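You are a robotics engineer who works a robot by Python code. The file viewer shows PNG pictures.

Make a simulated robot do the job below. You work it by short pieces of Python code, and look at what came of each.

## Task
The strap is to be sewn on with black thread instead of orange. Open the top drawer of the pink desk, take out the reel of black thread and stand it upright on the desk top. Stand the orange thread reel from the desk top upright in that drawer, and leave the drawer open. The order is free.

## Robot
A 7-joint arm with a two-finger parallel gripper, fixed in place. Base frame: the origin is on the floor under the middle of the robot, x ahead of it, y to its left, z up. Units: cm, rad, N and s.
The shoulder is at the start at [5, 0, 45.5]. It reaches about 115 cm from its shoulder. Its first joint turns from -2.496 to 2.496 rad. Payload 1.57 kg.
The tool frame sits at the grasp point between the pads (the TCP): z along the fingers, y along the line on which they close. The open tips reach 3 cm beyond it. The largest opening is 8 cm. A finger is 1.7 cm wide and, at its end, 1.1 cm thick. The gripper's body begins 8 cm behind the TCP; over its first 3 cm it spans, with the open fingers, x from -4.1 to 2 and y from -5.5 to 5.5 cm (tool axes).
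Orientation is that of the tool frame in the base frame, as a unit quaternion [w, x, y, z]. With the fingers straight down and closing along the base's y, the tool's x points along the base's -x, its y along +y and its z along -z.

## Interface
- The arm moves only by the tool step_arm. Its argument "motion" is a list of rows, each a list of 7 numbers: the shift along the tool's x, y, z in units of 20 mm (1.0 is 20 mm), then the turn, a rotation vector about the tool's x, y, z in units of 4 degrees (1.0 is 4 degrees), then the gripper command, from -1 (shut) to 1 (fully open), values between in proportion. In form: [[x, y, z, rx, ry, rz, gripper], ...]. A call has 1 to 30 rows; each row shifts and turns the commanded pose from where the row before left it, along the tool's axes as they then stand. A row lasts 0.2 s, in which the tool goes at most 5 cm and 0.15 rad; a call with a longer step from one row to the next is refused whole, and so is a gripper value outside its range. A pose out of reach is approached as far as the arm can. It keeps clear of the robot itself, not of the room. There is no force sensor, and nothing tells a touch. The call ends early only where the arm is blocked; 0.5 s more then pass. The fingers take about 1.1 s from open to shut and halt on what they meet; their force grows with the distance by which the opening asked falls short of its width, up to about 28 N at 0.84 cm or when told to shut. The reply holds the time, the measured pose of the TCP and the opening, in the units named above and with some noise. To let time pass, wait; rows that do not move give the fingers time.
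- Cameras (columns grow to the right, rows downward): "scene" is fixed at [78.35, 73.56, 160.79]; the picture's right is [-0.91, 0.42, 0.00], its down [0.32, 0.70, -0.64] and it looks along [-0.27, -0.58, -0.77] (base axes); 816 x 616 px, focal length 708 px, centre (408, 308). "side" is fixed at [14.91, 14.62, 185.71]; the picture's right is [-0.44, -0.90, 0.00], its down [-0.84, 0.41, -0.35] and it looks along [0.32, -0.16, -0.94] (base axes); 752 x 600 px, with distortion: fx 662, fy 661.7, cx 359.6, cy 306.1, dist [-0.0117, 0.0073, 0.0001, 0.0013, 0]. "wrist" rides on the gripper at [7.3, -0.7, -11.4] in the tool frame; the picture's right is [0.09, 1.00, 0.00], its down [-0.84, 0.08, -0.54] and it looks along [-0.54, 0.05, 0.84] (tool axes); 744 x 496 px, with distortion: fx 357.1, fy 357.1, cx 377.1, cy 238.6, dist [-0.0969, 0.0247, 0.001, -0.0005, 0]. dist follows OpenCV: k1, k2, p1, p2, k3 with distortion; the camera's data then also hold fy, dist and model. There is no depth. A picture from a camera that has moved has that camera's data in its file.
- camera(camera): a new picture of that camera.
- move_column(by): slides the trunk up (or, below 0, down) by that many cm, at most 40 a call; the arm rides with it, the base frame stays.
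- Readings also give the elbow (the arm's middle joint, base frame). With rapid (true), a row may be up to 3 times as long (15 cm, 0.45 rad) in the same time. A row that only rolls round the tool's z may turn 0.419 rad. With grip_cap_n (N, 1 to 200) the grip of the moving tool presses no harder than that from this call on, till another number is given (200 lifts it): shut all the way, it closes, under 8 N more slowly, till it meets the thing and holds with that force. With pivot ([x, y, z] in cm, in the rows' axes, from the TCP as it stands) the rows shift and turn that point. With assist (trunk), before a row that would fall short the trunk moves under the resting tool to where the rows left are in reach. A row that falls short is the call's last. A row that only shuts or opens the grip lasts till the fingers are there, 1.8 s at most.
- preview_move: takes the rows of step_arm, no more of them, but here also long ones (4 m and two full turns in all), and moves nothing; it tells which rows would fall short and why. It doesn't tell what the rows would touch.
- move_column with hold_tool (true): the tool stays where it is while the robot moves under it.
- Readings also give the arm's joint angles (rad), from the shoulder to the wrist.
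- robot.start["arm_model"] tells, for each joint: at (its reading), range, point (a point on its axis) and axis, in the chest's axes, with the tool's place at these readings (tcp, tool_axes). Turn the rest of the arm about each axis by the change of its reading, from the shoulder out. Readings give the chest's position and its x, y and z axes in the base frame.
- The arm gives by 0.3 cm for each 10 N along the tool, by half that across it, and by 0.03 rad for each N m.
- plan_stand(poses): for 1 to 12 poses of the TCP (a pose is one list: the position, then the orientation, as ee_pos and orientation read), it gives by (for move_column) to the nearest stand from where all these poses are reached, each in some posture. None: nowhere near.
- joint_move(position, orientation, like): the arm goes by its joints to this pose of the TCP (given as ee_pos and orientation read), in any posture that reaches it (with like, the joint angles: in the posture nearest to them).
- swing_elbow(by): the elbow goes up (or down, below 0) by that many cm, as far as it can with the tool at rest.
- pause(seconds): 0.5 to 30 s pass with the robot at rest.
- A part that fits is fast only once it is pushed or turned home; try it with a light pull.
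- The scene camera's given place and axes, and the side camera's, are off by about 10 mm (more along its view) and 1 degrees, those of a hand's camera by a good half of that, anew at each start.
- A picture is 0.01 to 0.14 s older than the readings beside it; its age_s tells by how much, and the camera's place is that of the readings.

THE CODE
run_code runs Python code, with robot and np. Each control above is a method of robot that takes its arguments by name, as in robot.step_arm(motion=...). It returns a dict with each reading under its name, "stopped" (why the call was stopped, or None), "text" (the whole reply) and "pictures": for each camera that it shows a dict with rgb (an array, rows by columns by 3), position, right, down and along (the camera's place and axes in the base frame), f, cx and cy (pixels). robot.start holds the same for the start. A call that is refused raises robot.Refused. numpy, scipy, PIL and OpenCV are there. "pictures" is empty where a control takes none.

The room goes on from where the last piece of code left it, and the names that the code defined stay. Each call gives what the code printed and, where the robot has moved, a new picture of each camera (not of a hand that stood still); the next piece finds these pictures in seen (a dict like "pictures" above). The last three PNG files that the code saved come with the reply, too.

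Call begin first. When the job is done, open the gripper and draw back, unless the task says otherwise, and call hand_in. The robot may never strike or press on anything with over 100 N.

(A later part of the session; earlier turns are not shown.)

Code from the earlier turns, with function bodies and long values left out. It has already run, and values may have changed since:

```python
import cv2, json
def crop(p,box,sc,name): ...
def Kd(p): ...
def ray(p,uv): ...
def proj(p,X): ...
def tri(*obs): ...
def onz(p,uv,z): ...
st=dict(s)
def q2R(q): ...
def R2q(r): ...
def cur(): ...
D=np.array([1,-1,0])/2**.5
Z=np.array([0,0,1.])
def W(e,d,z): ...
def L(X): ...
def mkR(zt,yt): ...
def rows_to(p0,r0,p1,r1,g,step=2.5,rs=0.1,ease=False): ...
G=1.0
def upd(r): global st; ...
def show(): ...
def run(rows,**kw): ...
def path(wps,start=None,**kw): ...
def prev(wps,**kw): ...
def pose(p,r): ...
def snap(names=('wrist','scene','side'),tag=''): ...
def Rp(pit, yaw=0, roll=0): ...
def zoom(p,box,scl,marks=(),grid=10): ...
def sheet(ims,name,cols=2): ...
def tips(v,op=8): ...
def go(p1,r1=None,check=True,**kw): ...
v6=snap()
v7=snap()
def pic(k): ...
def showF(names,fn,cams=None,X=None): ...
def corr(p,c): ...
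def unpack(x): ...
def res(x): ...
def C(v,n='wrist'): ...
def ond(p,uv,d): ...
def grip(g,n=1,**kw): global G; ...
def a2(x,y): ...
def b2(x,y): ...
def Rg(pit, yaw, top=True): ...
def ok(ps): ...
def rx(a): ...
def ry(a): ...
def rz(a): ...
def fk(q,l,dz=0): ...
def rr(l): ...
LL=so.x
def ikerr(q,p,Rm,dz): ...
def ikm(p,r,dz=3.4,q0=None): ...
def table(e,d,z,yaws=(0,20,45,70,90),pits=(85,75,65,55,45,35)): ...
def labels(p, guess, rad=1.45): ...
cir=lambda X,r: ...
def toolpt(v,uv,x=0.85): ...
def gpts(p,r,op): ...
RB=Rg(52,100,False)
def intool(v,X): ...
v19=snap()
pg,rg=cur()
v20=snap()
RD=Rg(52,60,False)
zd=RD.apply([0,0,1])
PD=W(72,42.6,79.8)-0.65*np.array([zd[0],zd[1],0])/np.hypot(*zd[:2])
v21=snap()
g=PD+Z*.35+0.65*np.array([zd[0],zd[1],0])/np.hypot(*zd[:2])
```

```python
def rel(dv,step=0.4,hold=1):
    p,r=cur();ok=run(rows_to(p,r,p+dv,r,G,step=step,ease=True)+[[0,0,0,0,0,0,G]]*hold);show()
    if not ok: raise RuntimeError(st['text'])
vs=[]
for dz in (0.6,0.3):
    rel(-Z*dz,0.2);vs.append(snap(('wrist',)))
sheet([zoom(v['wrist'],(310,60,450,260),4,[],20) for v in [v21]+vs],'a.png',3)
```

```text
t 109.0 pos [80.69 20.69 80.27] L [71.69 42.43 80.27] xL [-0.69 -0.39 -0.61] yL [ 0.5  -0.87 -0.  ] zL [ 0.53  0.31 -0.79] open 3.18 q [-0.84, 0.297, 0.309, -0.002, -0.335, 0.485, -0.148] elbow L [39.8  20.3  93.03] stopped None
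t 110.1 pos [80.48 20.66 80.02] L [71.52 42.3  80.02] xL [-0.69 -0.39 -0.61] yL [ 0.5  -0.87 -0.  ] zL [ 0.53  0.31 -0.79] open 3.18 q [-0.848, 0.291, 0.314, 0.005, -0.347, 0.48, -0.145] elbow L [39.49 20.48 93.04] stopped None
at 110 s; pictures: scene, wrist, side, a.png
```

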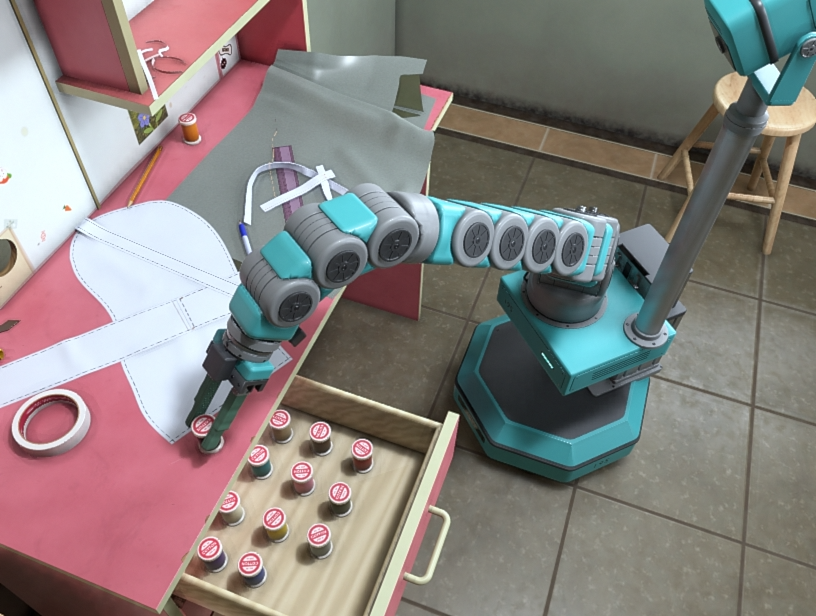

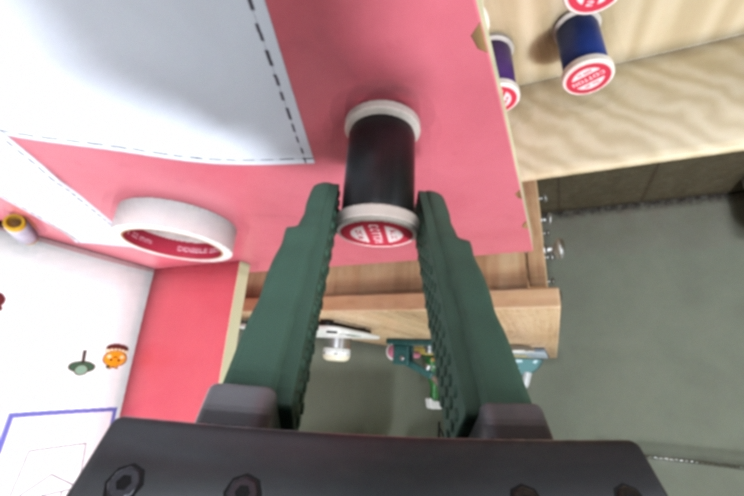

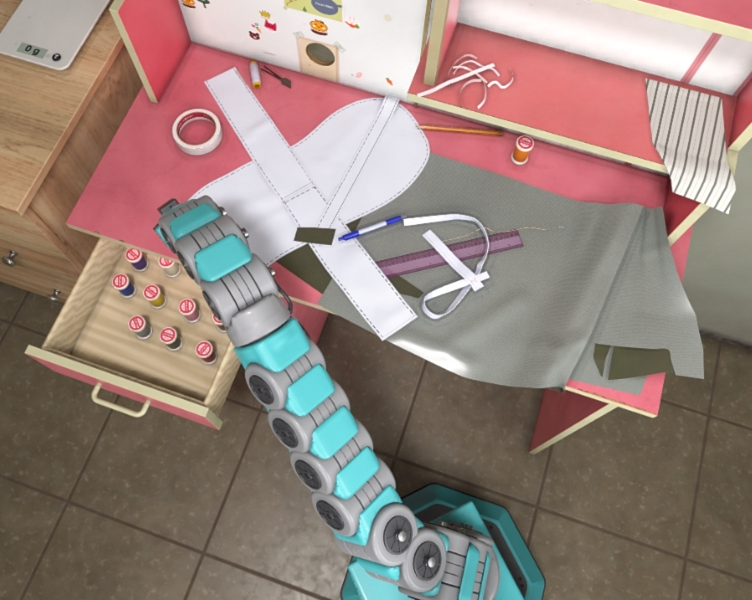

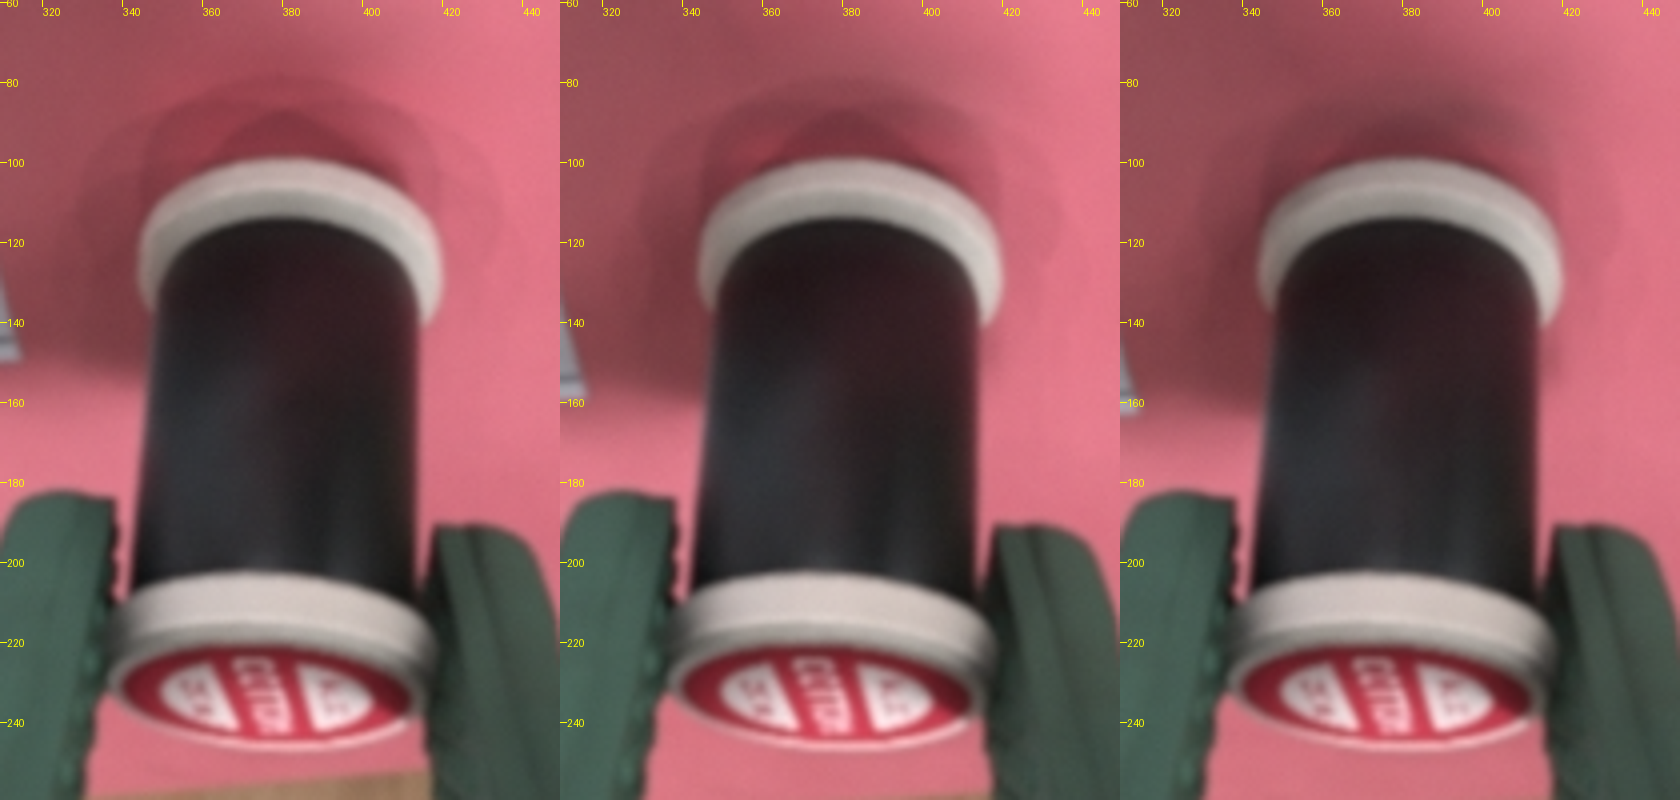

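```python
def shift(a,b,box,m=10):
    A=cv2.cvtColor(a['wrist']['rgb'],cv2.COLOR_RGB2GRAY).astype(np.float32);B=cv2.cvtColor(b['wrist']['rgb'],cv2.COLOR_RGB2GRAY).astype(np.float32)
    x0,y0,x1,y1=box;r=cv2.matchTemplate(B[y0-m:y1+m,x0-m:x1+m],A[y0:y1,x0:x1],cv2.TM_CCOEFF_NORMED)
    j,i=np.unravel_index(np.argmax(r),r.shape)
    if min(i,j)==0 or max(i,j)==2*m:return np.array([i-m,j-m],float)
    f=lambda a,b,c:(a-c)/(2*(a-2*b+c))
    return np.array([i-m+f(*r[j,i-1:i+2]),j-m+f(*r[j-1:j+2,i])])
bg=(285,135,325,175);rb=(350,205,405,245)
print(shift(vs[0],vs[1],bg),shift(vs[0],vs[1],rb))
for k in range(3):
    rel(-Z*0.15,0.1,2);vs.append(snap(('wrist',)))
    a,b=shift(vs[-2],vs[-1],bg),shift(vs[-2],vs[-1],rb);print(a,b)
    if a[1]-b[1]<1.2:break
```

```text
[-2.09  3.77] [ 0.02 -0.01]
t 111.4 pos [80.63 20.72 79.8 ] L [71.67 42.36 79.8 ] xL [-0.68 -0.39 -0.62] yL [ 0.5  -0.87 -0.  ] zL [ 0.53  0.31 -0.79] open 3.18 q [-0.85, 0.291, 0.316, 0.007, -0.351, 0.478, -0.143] elbow L [39.49 20.48 93.04] stopped None
[-1.04  2.11] [0.01 0.  ]
t 112.7 pos [80.49 20.79 79.73] L [71.62 42.21 79.73] xL [-0.68 -0.39 -0.62] yL [ 0.5  -0.87 -0.  ] zL [ 0.53  0.31 -0.79] open 3.18 q [-0.855, 0.288, 0.318, 0.012, -0.358, 0.473, -0.14] elbow L [39.4  20.35 92.99] stopped None
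[-1.97  1.32] [ 0.02 -0.03]
t 114.0 pos [80.46 20.76 79.78] L [71.57 42.21 79.78] xL [-0.68 -0.39 -0.62] yL [ 0.5  -0.87 -0.  ] zL [ 0.54  0.31 -0.78] open 3.18 q [-0.857, 0.288, 0.319, 0.012, -0.358, 0.471, -0.14] elbow L [39.4  20.35 92.99] stopped None
[ 0.51 -0.91] [-0.07  0.12]
at 114 s; pictures: scene, wrist, side
```

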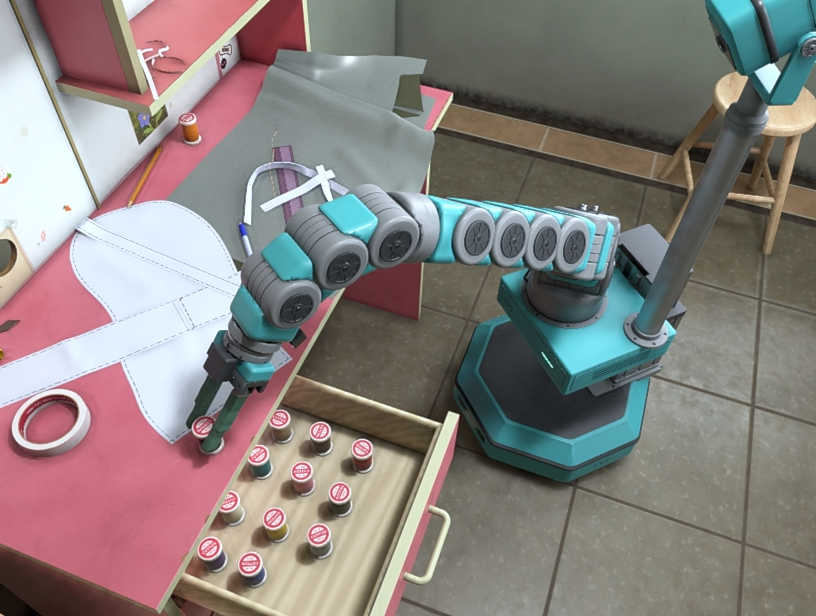

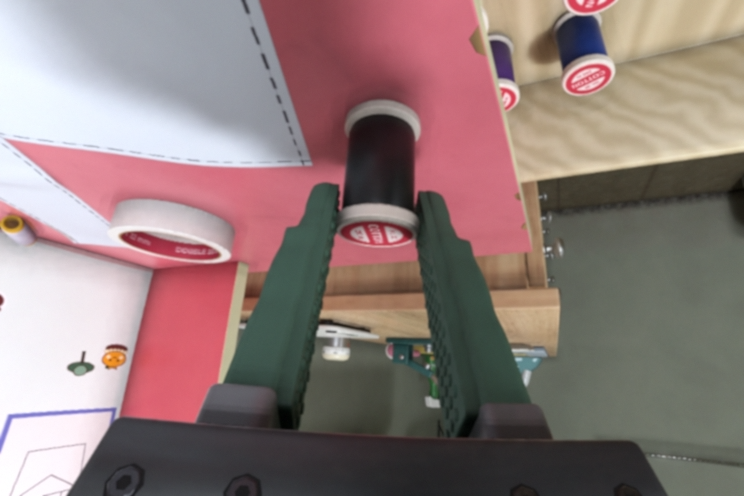

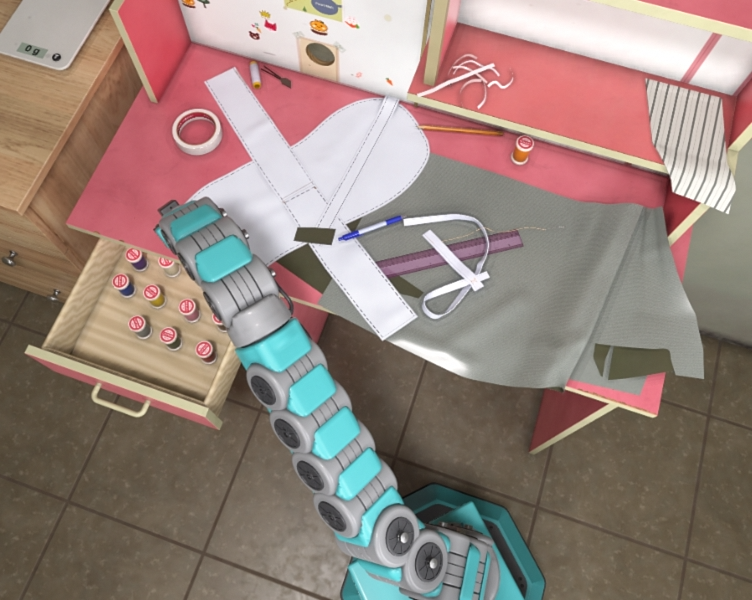

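```python
grip(0.0);grip(0.5)
p,r=cur()
go(p-zd*6,RD,step=1.0)
go(W(58,33,88),Rg(45,55,False),step=2)
v22=snap()
g=W(72.1,42.6,79.15)
obs=[(C(v22,n),labels(C(v22,n),g)) for n in ('scene','wrist')];print(L(tri(*obs)[0]),tri(*obs)[1])
```

```text
t 114.9 pos [80.63 20.68 79.48] L [71.64 42.39 79.48] xL [-0.68 -0.39 -0.61] yL [ 0.5  -0.87  0.  ] zL [ 0.53  0.3  -0.79] open 3.99 q [-0.852, 0.29, 0.318, 0.01, -0.347, 0.475, -0.141] elbow L [39.47 20.7  92.87] stopped None
t 115.8 pos [80.58 20.79 79.59] L [71.68 42.28 79.59] xL [-0.68 -0.39 -0.62] yL [ 0.5  -0.87 -0.  ] zL [ 0.53  0.31 -0.79] open 5.97 q [-0.862, 0.284, 0.323, 0.017, -0.368, 0.466, -0.138] elbow L [39.26 20.17 93.02] stopped None
t 118.2 pos [76.97 19.73 84.27] L [68.38 40.47 84.27] xL [-0.68 -0.4  -0.61] yL [ 0.5  -0.86  0.  ] zL [ 0.53  0.31 -0.79] open 5.97 q [-0.922, 0.243, 0.328, 0.023, -0.48, 0.49, -0.112] elbow L [36.38 19.28 96.7 ] stopped None
t 120.9 pos [64.42 17.61 87.69] L [58.   33.1  87.69] xL [-0.58 -0.41 -0.7 ] yL [ 0.57 -0.82  0.  ] zL [ 0.58  0.4  -0.71] open 5.97 q [-0.799, 0.03, 0.269, 0.307, -0.902, 0.356, 0.506] elbow L [ 19.62  17.76 104.71] stopped None
[72.28 42.74 79.12] [0.01 0.01]
at 121 s; pictures: scene, wrist, side
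```

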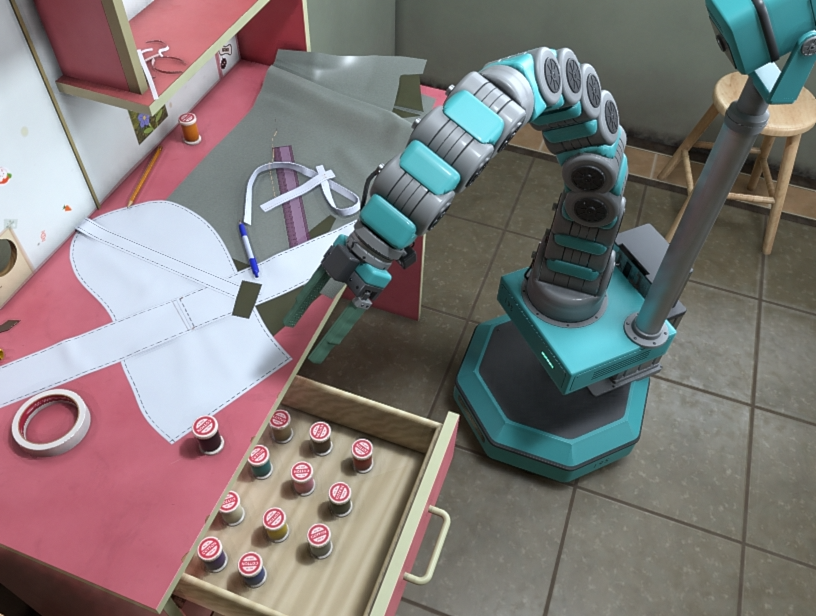

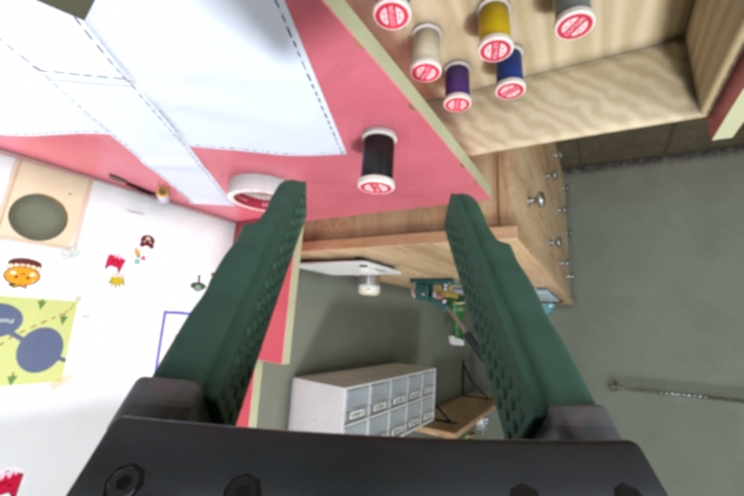

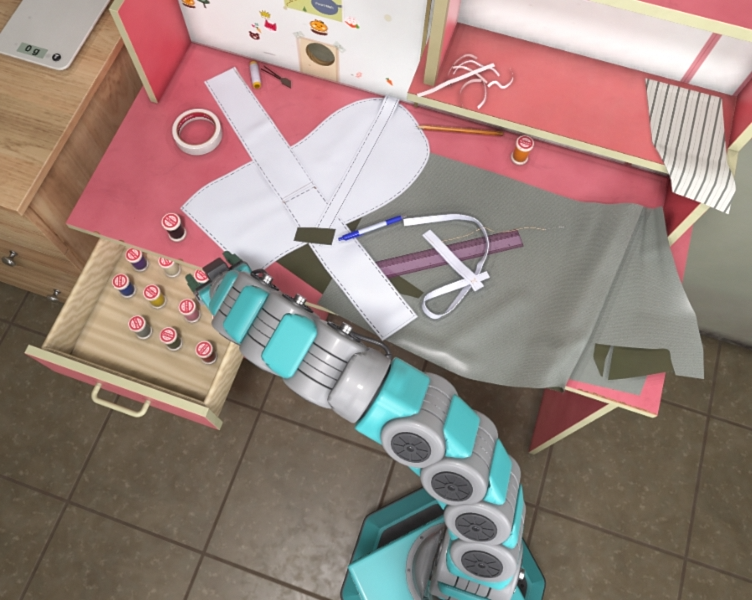

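```python
RO=Rg(35,0,False);zo=RO.apply([0,0,1])
grip(0.4)
go(W(34,45,90),Rg(38,20,False),step=2.5)
go(W(16,60,86),RO,step=2.5)
v23=snap()
g=W(16,79.8,79.15)
obs=[(C(v,n),labels(C(v,n),g)) for v,n in ((v22,'scene'),(v22,'side'),(v7,'wrist'),(v6,'wrist'))]
Xo,er=tri(*obs);print(L(Xo),er)
print(proj(C(v23),g))
print(L(fk(st['joint angles'],LL,2.5)[0]))
sheet([zoom(C(v23),(250,100,520,460),3,proj(C(v23),np.r_[cir(Xo-Z*.25,1.6),[W(e,68.4,z) for e in (12,16,20) for z in (96.4,98.2)]]),20)],'a.png',1)
```

```text
t 121.7 pos [64.39 17.65 87.7 ] L [58.01 33.05 87.7 ] xL [-0.58 -0.41 -0.71] yL [ 0.57 -0.82  0.01] zL [ 0.58  0.4  -0.71] open 5.62 q [-0.796, 0.03, 0.269, 0.309, -0.902, 0.354, 0.511] elbow L [ 19.56  17.59 104.42] stopped None
t 126.2 pos [55.95 -7.83 90.34] L [34.03 45.1  90.34] xL [-0.21 -0.58 -0.79] yL [ 0.94 -0.35  0.  ] zL [ 0.28  0.74 -0.61] open 5.62 q [-0.316, -0.065, 0.175, 0.422, -1.051, 0.346, 0.962] elbow L [  6.03  14.02 106.64] stopped None
t 129.7 pos [ 53.67 -31.11  86.11] L [15.95 59.95 86.11] xL [-0.   -0.57 -0.82] yL [ 1. -0.  0.] zL [ 0.    0.82 -0.57] open 5.62 q [0.147, -0.028, 0.241, 0.435, -1.271, 0.284, 1.044] elbow L [  1.64  20.34 104.27] stopped None
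[15.86 79.65 79.23] [0.2  0.21 0.12 0.23]
[[373.05 173.84]]
[[  3.68   3.54  48.  ]
 [  3.68   3.54  56.5 ]
 [  3.56   3.37  63.65]
 [  3.32   3.05  70.8 ]
 [  2.95   2.56  78.08]
 [  1.23   3.11  85.  ]
 [ -1.81   4.69  91.45]
 [ -2.72   8.51  97.43]
 [ -1.4   13.89 101.97]
 [  1.92  19.82 104.21]
 [  6.61  25.2  103.73]
 [ 10.84  30.05 103.31]
 [ 14.22  36.12 101.44]
 [ 16.01  42.35  98.32]
 [ 16.04  47.27  94.89]
 [ 16.13  59.98  86.02]]
at 130 s; pictures: scene, wrist, side, a.png
```

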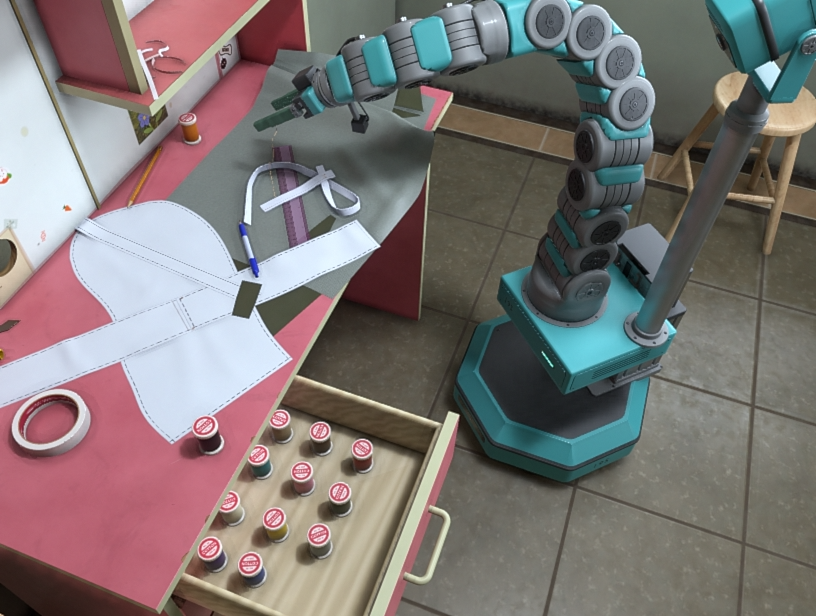

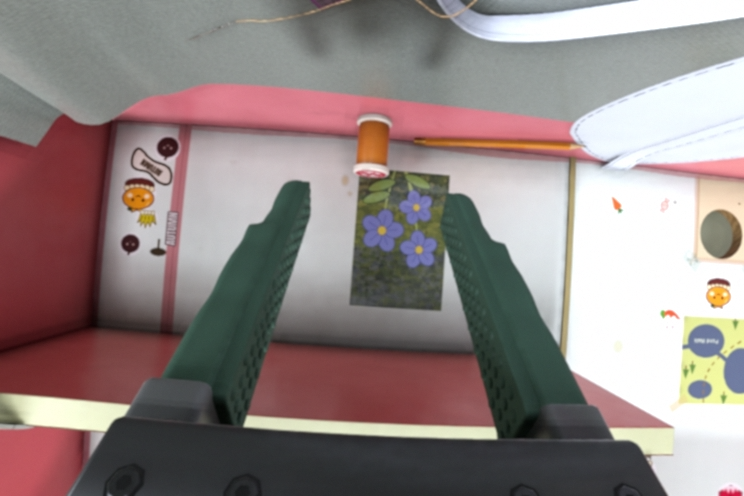

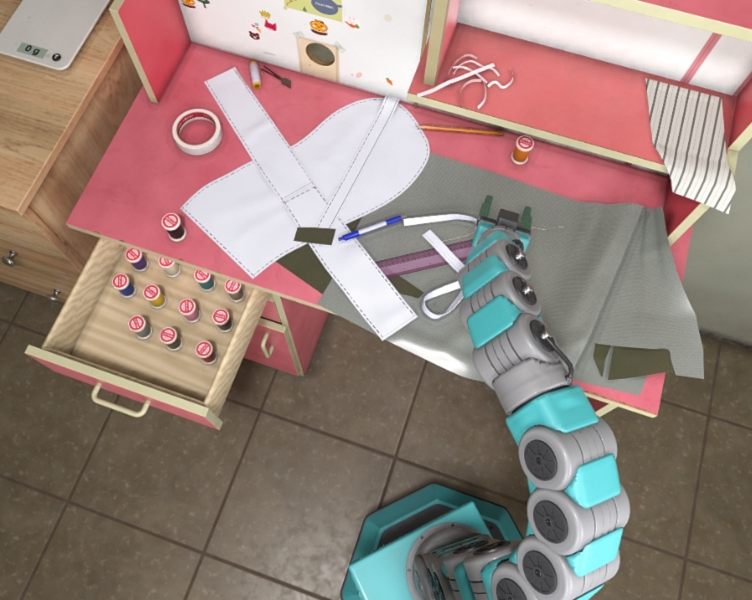

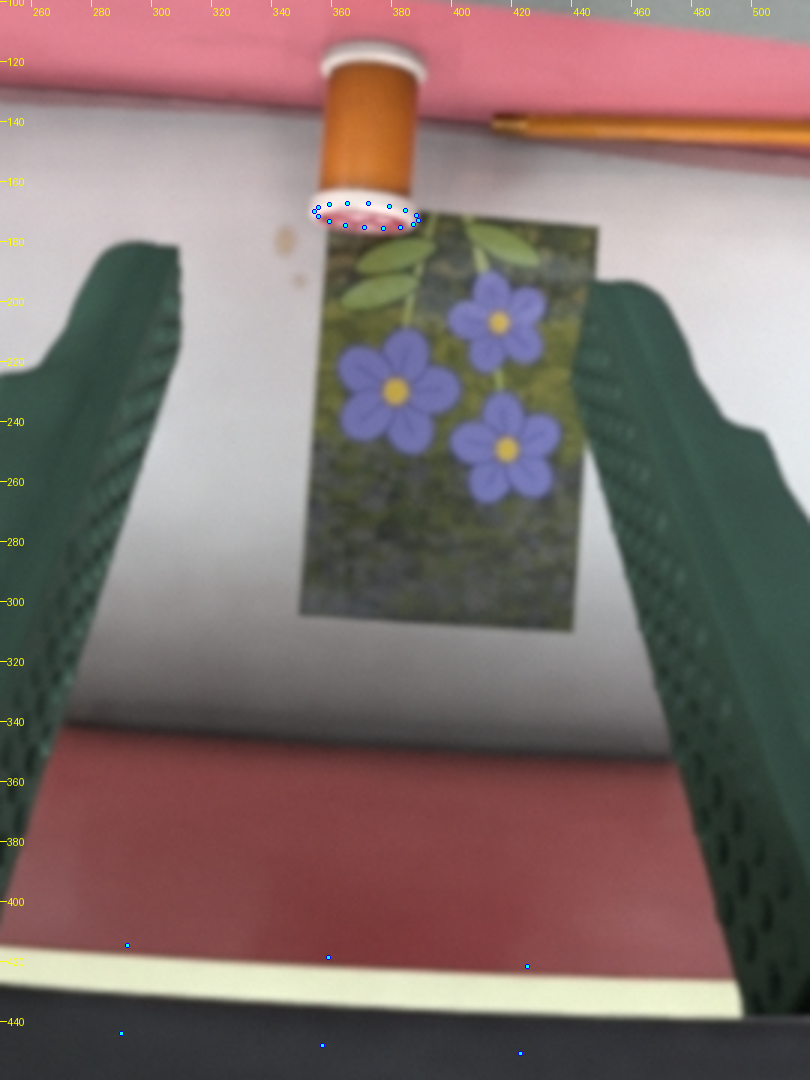

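```python
AO=W(15.87,79.7,78.75);PO=AO-1.4*zo
go(PO-D*5+Z*1.0,RO,step=1.5)
v24=snap()
def clear_shelf():
    P,M=fk(st['joint angles'],LL,0);P=P+cur()[0]-P[-1];Q=L(P[10:])
    seg=np.concatenate([np.linspace(Q[i],Q[i+1],10) for i in range(len(Q)-1)])
    dd=np.maximum(68.4-seg[:,1],0);dz=np.maximum(96.5-seg[:,2],0);return np.hypot(dd,dz).min()
print('axis to shelf',clear_shelf())
w=C(v24)
sheet([zoom(w,(300,60,460,260),4,proj(w,np.r_[cir(W(15.87,79.7,78.9),1.6),cir(W(15.87,79.7,74.2),1.6)]),20),zoom(v24['scene'],(130,40,330,200),5,[],20)],'a.png',2)
```

```text
t 133.9 pos [ 63.02 -40.9   80.46] L [15.64 73.48 80.46] xL [ 0.   -0.57 -0.82] yL [ 1.  0. -0.] zL [-0.    0.82 -0.57] open 5.62 q [0.162, 0.091, 0.29, 0.344, -1.251, 0.232, 0.887] elbow L [ 5.37 31.66 99.59] stopped None
axis to shelf 10.219216275053196
at 134 s; pictures: scene, wrist, side, a.png
```

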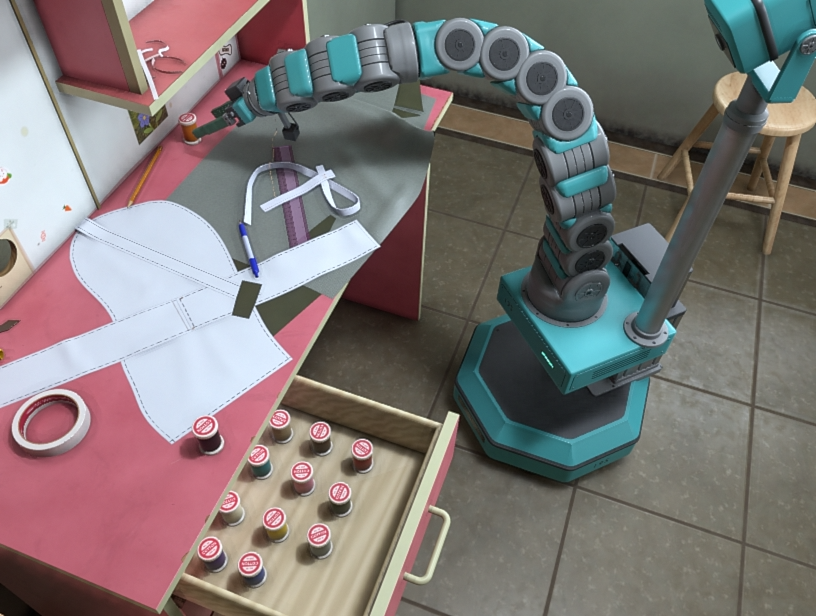

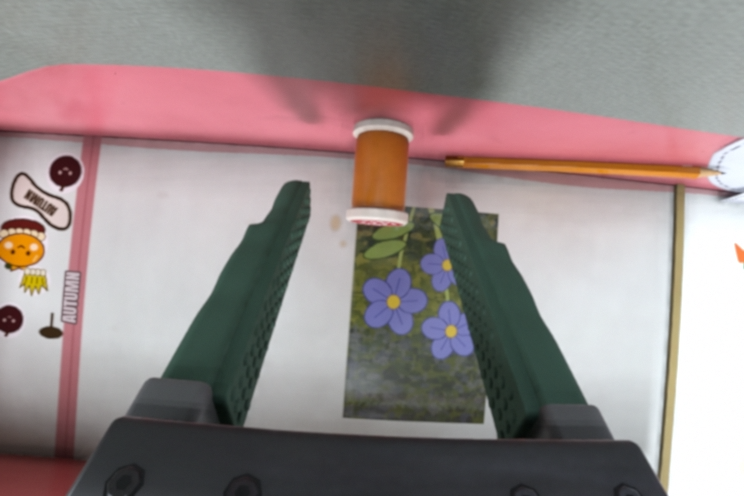

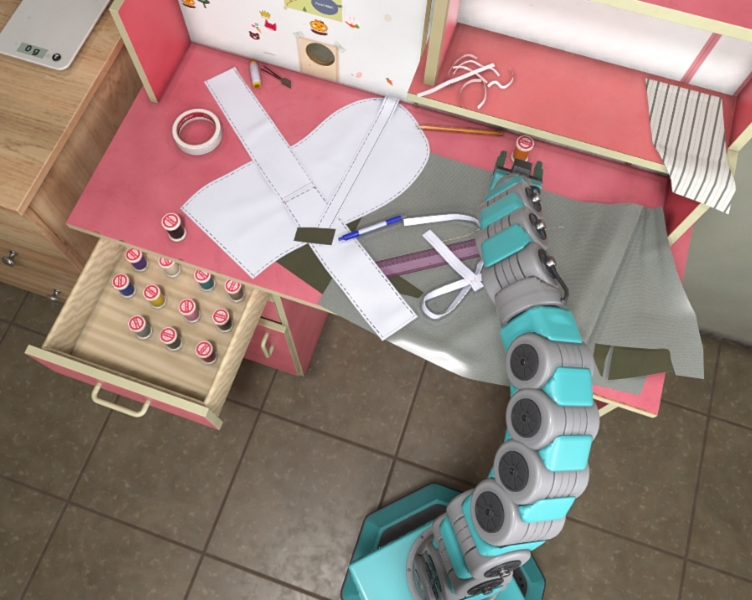

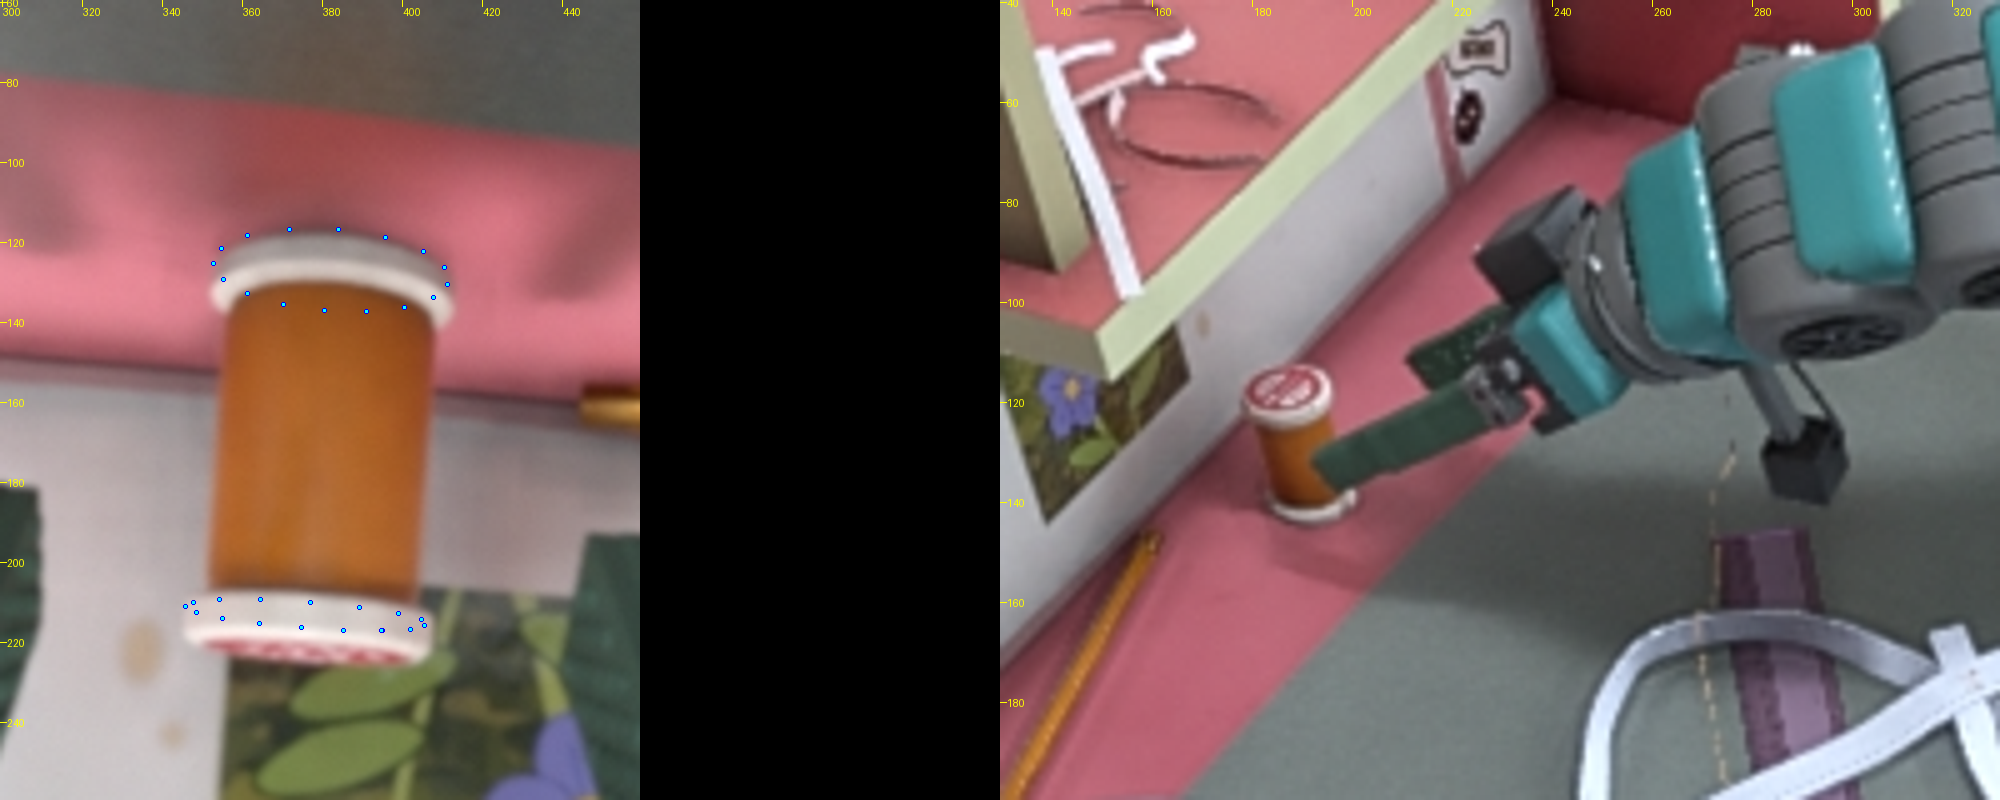

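```python
AO=W(15.88,79.7,78.8);PO=AO-1.4*zo
go(PO,RO,step=0.8)
v25=snap();print(clear_shelf())
w=C(v25)
print(intool(v25,W(15.88,79.7,79.0)))
mid=proj(w,cur()[0]+cur()[1].apply([[0,y,z] for y in(-1.6,0,1.6) for z in (1.4,)]))
sheet([zoom(w,(280,60,480,280),4,mid,20),zoom(v25['scene'],(130,40,330,200),5,[],20)],'a.png',2)
```

```text
t 136.5 pos [ 66.86 -44.27  79.6 ] L [15.97 78.58 79.6 ] xL [ 0.   -0.57 -0.82] yL [1. 0. 0.] zL [-0.    0.82 -0.57] open 5.62 q [0.075, 0.138, 0.332, 0.276, -1.159, 0.234, 0.703] elbow L [ 7.38 35.31 97.12] stopped None
8.004100105310352
[-0.15 -0.09  1.26]
at 136 s; pictures: scene, wrist, side, a.png
```

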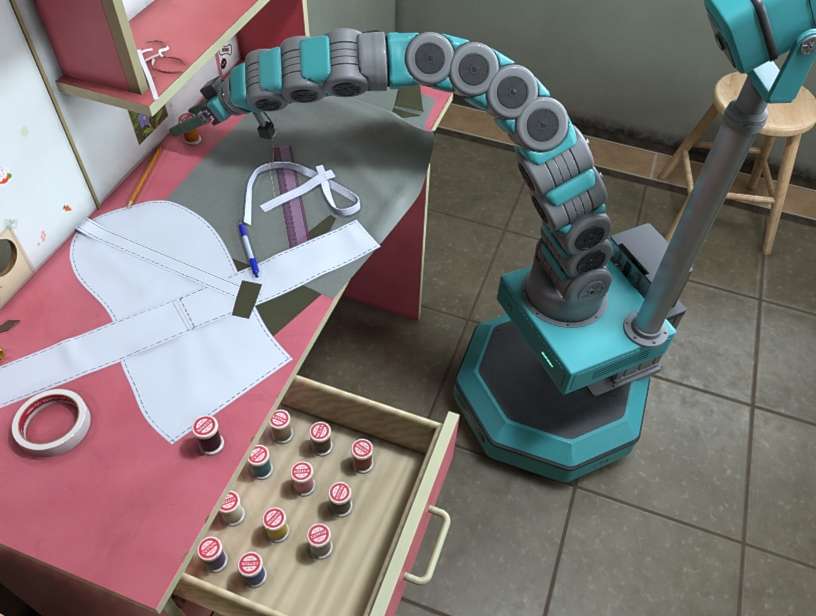

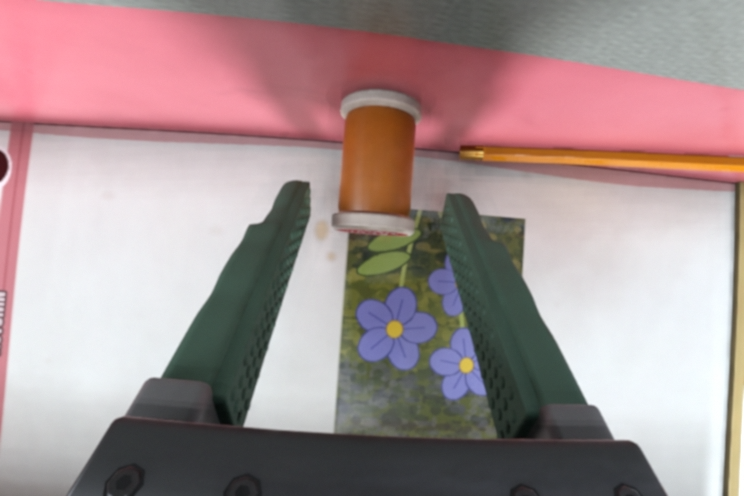

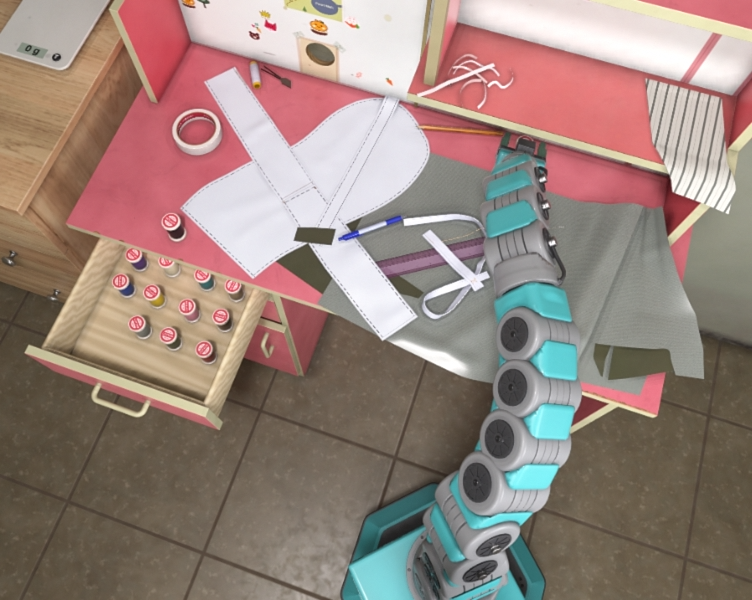

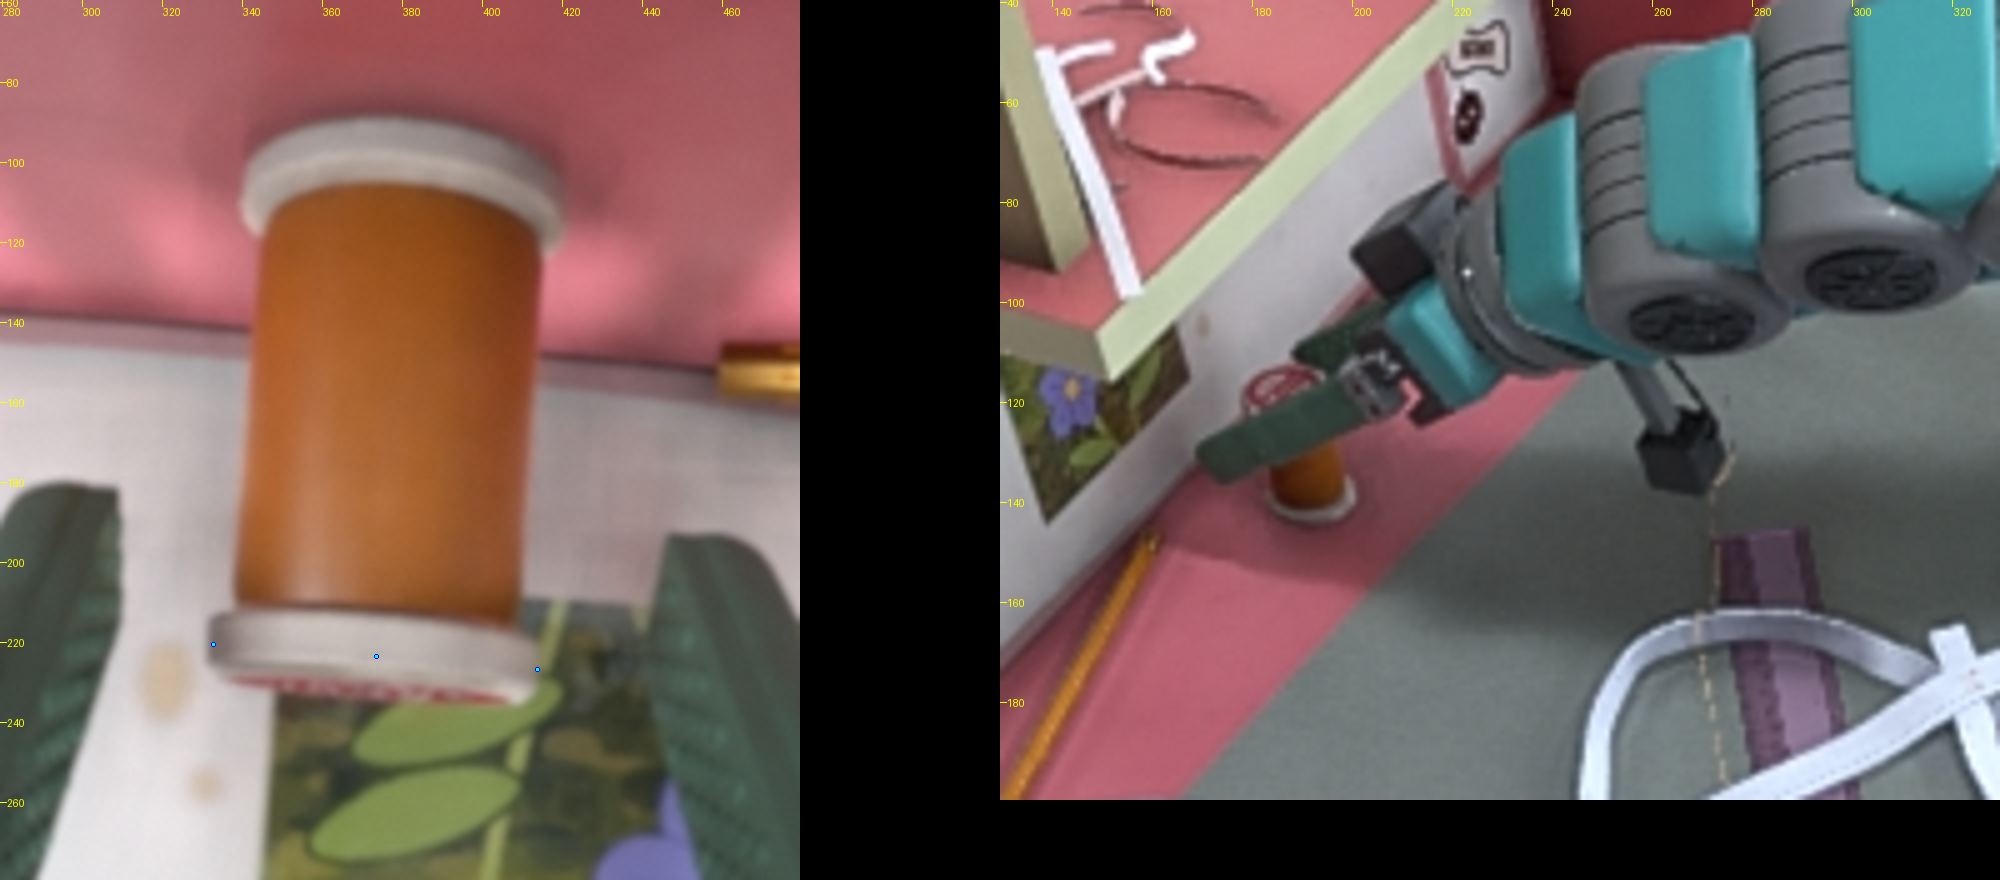

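```python
run([[0,-0.05,0,0,0,0,G],[0,0,0,0,0,0,G]])
grip(0.0)
grip(-1,grip_cap_n=12);run([[0,0,0,0,0,0,G]]*3)
v26=snap(('wrist',));pgo,rgo=cur();show()
go(pgo+Z*0.9-D*0.3,RO,step=0.5)
go(pgo+Z*1.6-D*6,RO,step=1.0)
v27=snap()
sheet([zoom(v['wrist'],(300,70,460,260),4,[],20) for v in (v26,v27)],'a.png',2)
```

```text
t 138.1 pos [ 66.79 -44.3   79.64] L [15.9  78.55 79.64] xL [ 0.   -0.57 -0.82] yL [ 1.  0. -0.] zL [-0.    0.82 -0.57] open 4.03 q [0.079, 0.138, 0.332, 0.276, -1.161, 0.234, 0.705] elbow L [ 7.07 35.31 97.11] stopped None
t 139.1 pos [ 66.71 -44.19  79.71] L [15.92 78.42 79.71] xL [ 0.   -0.58 -0.82] yL [ 1.    0.01 -0.  ] zL [-0.    0.82 -0.58] open 3.21 q [0.075, 0.138, 0.333, 0.274, -1.155, 0.236, 0.696] elbow L [ 7.33 35.31 97.17] stopped None
t 139.8 pos [ 66.71 -44.19  79.72] L [15.92 78.42 79.72] xL [ 0.   -0.58 -0.82] yL [ 1.    0.01 -0.  ] zL [-0.    0.82 -0.58] open 3.21 q [0.075, 0.138, 0.333, 0.274, -1.155, 0.236, 0.696] elbow L [ 7.27 35.45 97.1 ] stopped None
t 140.9 pos [ 66.75 -44.32  80.58] L [15.86 78.54 80.58] xL [ 0.   -0.57 -0.82] yL [ 1. -0.  0.] zL [ 0.    0.82 -0.57] open 3.21 q [0.068, 0.134, 0.337, 0.271, -1.143, 0.237, 0.668] elbow L [ 7.   35.04 97.7 ] stopped None
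t 143.4 pos [ 62.26 -39.72  81.22] L [15.94 72.11 81.22] xL [-0.   -0.57 -0.82] yL [ 1. -0. -0.] zL [-0.    0.82 -0.57] open 3.21 q [0.166, 0.077, 0.279, 0.356, -1.257, 0.236, 0.906] elbow L [ 5.02 30.22 99.92] stopped None
at 143 s; pictures: scene, wrist, side, a.png
```

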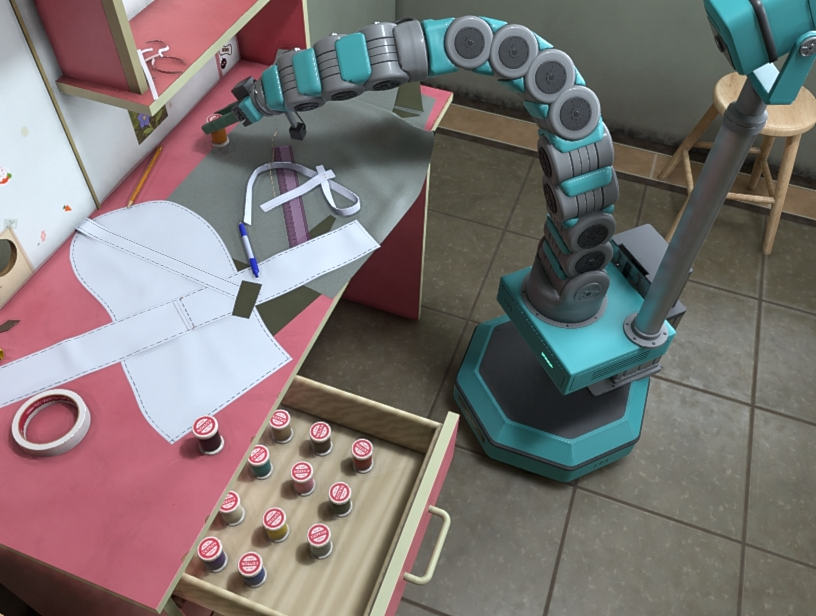

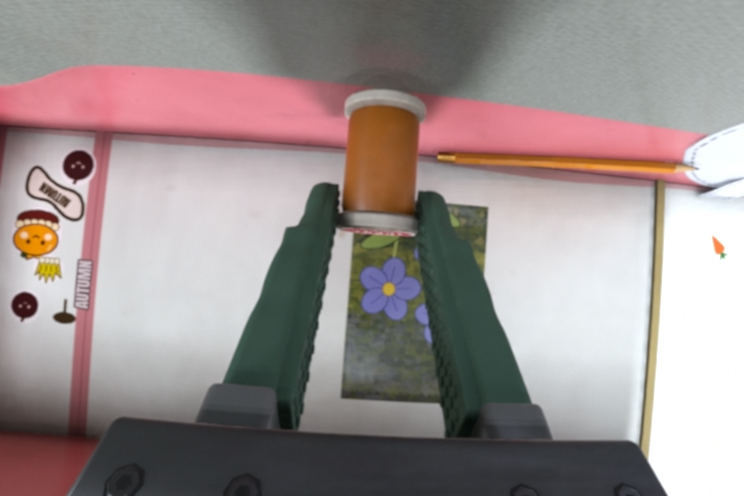

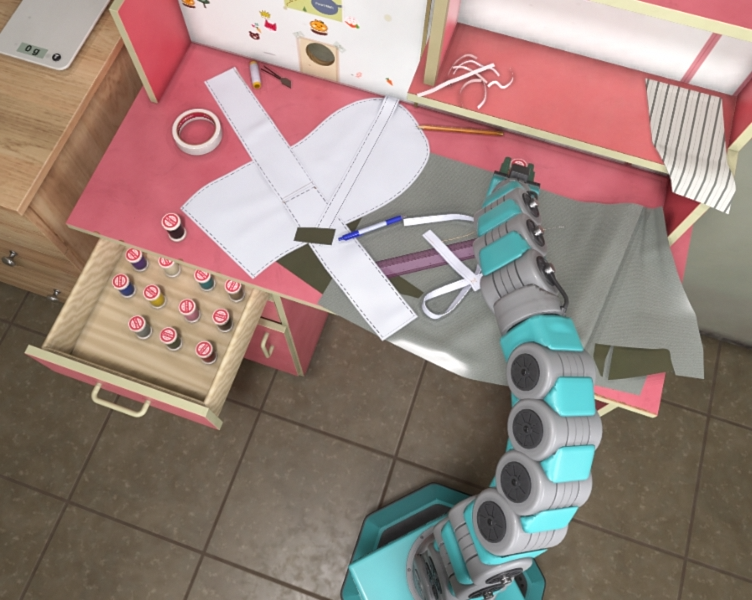

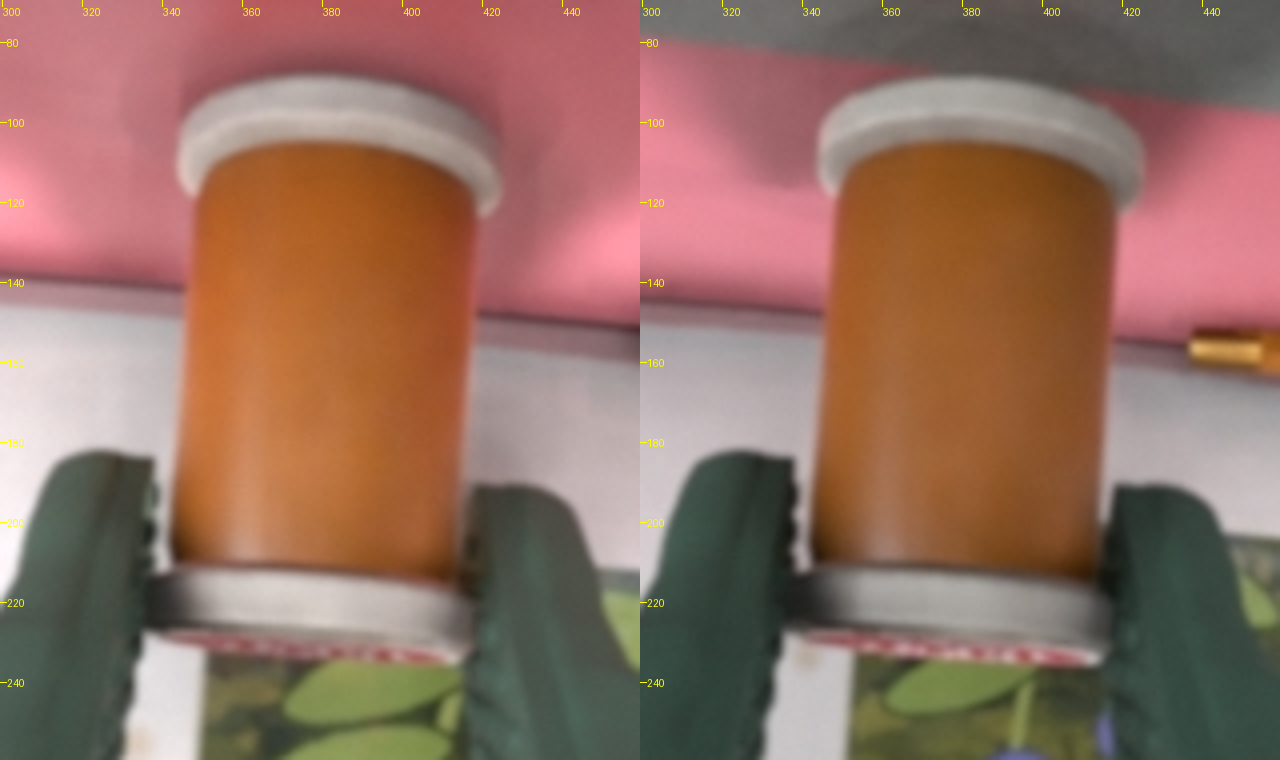

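```python
RI=Rg(35,90,False);zi=RI.apply([0,0,1])
PI=W(81.5-1.15,20.6,66.15)
wps=[(W(16,60,88),RO),(W(38,38,90),Rg(35,38,False)),(W(64,22,85),Rg(35,80,False)),(PI+Z*11,RI),(PI,RI)]
prev(wps,step=4,rs=.15)
for p_,r_ in wps[:4]:go(p_,r_,step=2.2,rs=.08)
v28=snap()
print(L(fk(st['joint angles'],LL,2.5)[0][8:]))
```

```text
28 every row is in reach
t 146.1 pos [ 53.78 -30.95  88.25] L [16.14 59.91 88.25] xL [-0.   -0.57 -0.82] yL [ 1. -0. -0.] zL [-0.    0.82 -0.57] open 3.21 q [0.096, -0.03, 0.244, 0.414, -1.241, 0.309, 0.983] elbow L [  1.68  19.67 104.89] stopped None
t 151.7 pos [53.77 -0.05 89.6 ] L [37.99 38.06 89.6 ] xL [-0.35 -0.45 -0.82] yL [ 0.79 -0.61  0.  ] zL [ 0.5   0.65 -0.58] open 3.21 q [-0.384, -0.106, 0.211, 0.469, -1.082, 0.293, 0.88] elbow L [  2.59  13.04 105.95] stopped None
t 157.5 pos [60.88 29.55 85.09] L [63.94 22.15 85.09] xL [-0.56 -0.1  -0.82] yL [ 0.18 -0.98 -0.01] zL [ 0.81  0.15 -0.57] open 3.21 q [-0.866, 0.002, 0.356, 0.384, -1.025, 0.222, 0.377] elbow L [ 19.44  19.44 101.4 ] stopped None
t 161.0 pos [71.4  42.38 77.19] L [80.45 20.52 77.19] xL [-0.57 -0.   -0.82] yL [ 0. -1.  0.] zL [ 0.82  0.   -0.57] open 3.21 q [-1.311, 0.148, 0.517, 0.169, -0.63, 0.241, -0.318] elbow L [35.4  16.12 92.31] stopped None
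[[29.1  13.85 90.85]
 [35.7  16.23 92.24]
 [42.66 17.74 92.9 ]
 [48.94 19.1  93.49]
 [55.98 20.16 92.48]
 [62.66 20.72 89.86]
 [67.6  20.73 86.45]
 [80.36 20.75 77.65]]
at 161 s; pictures: scene, wrist, side
```

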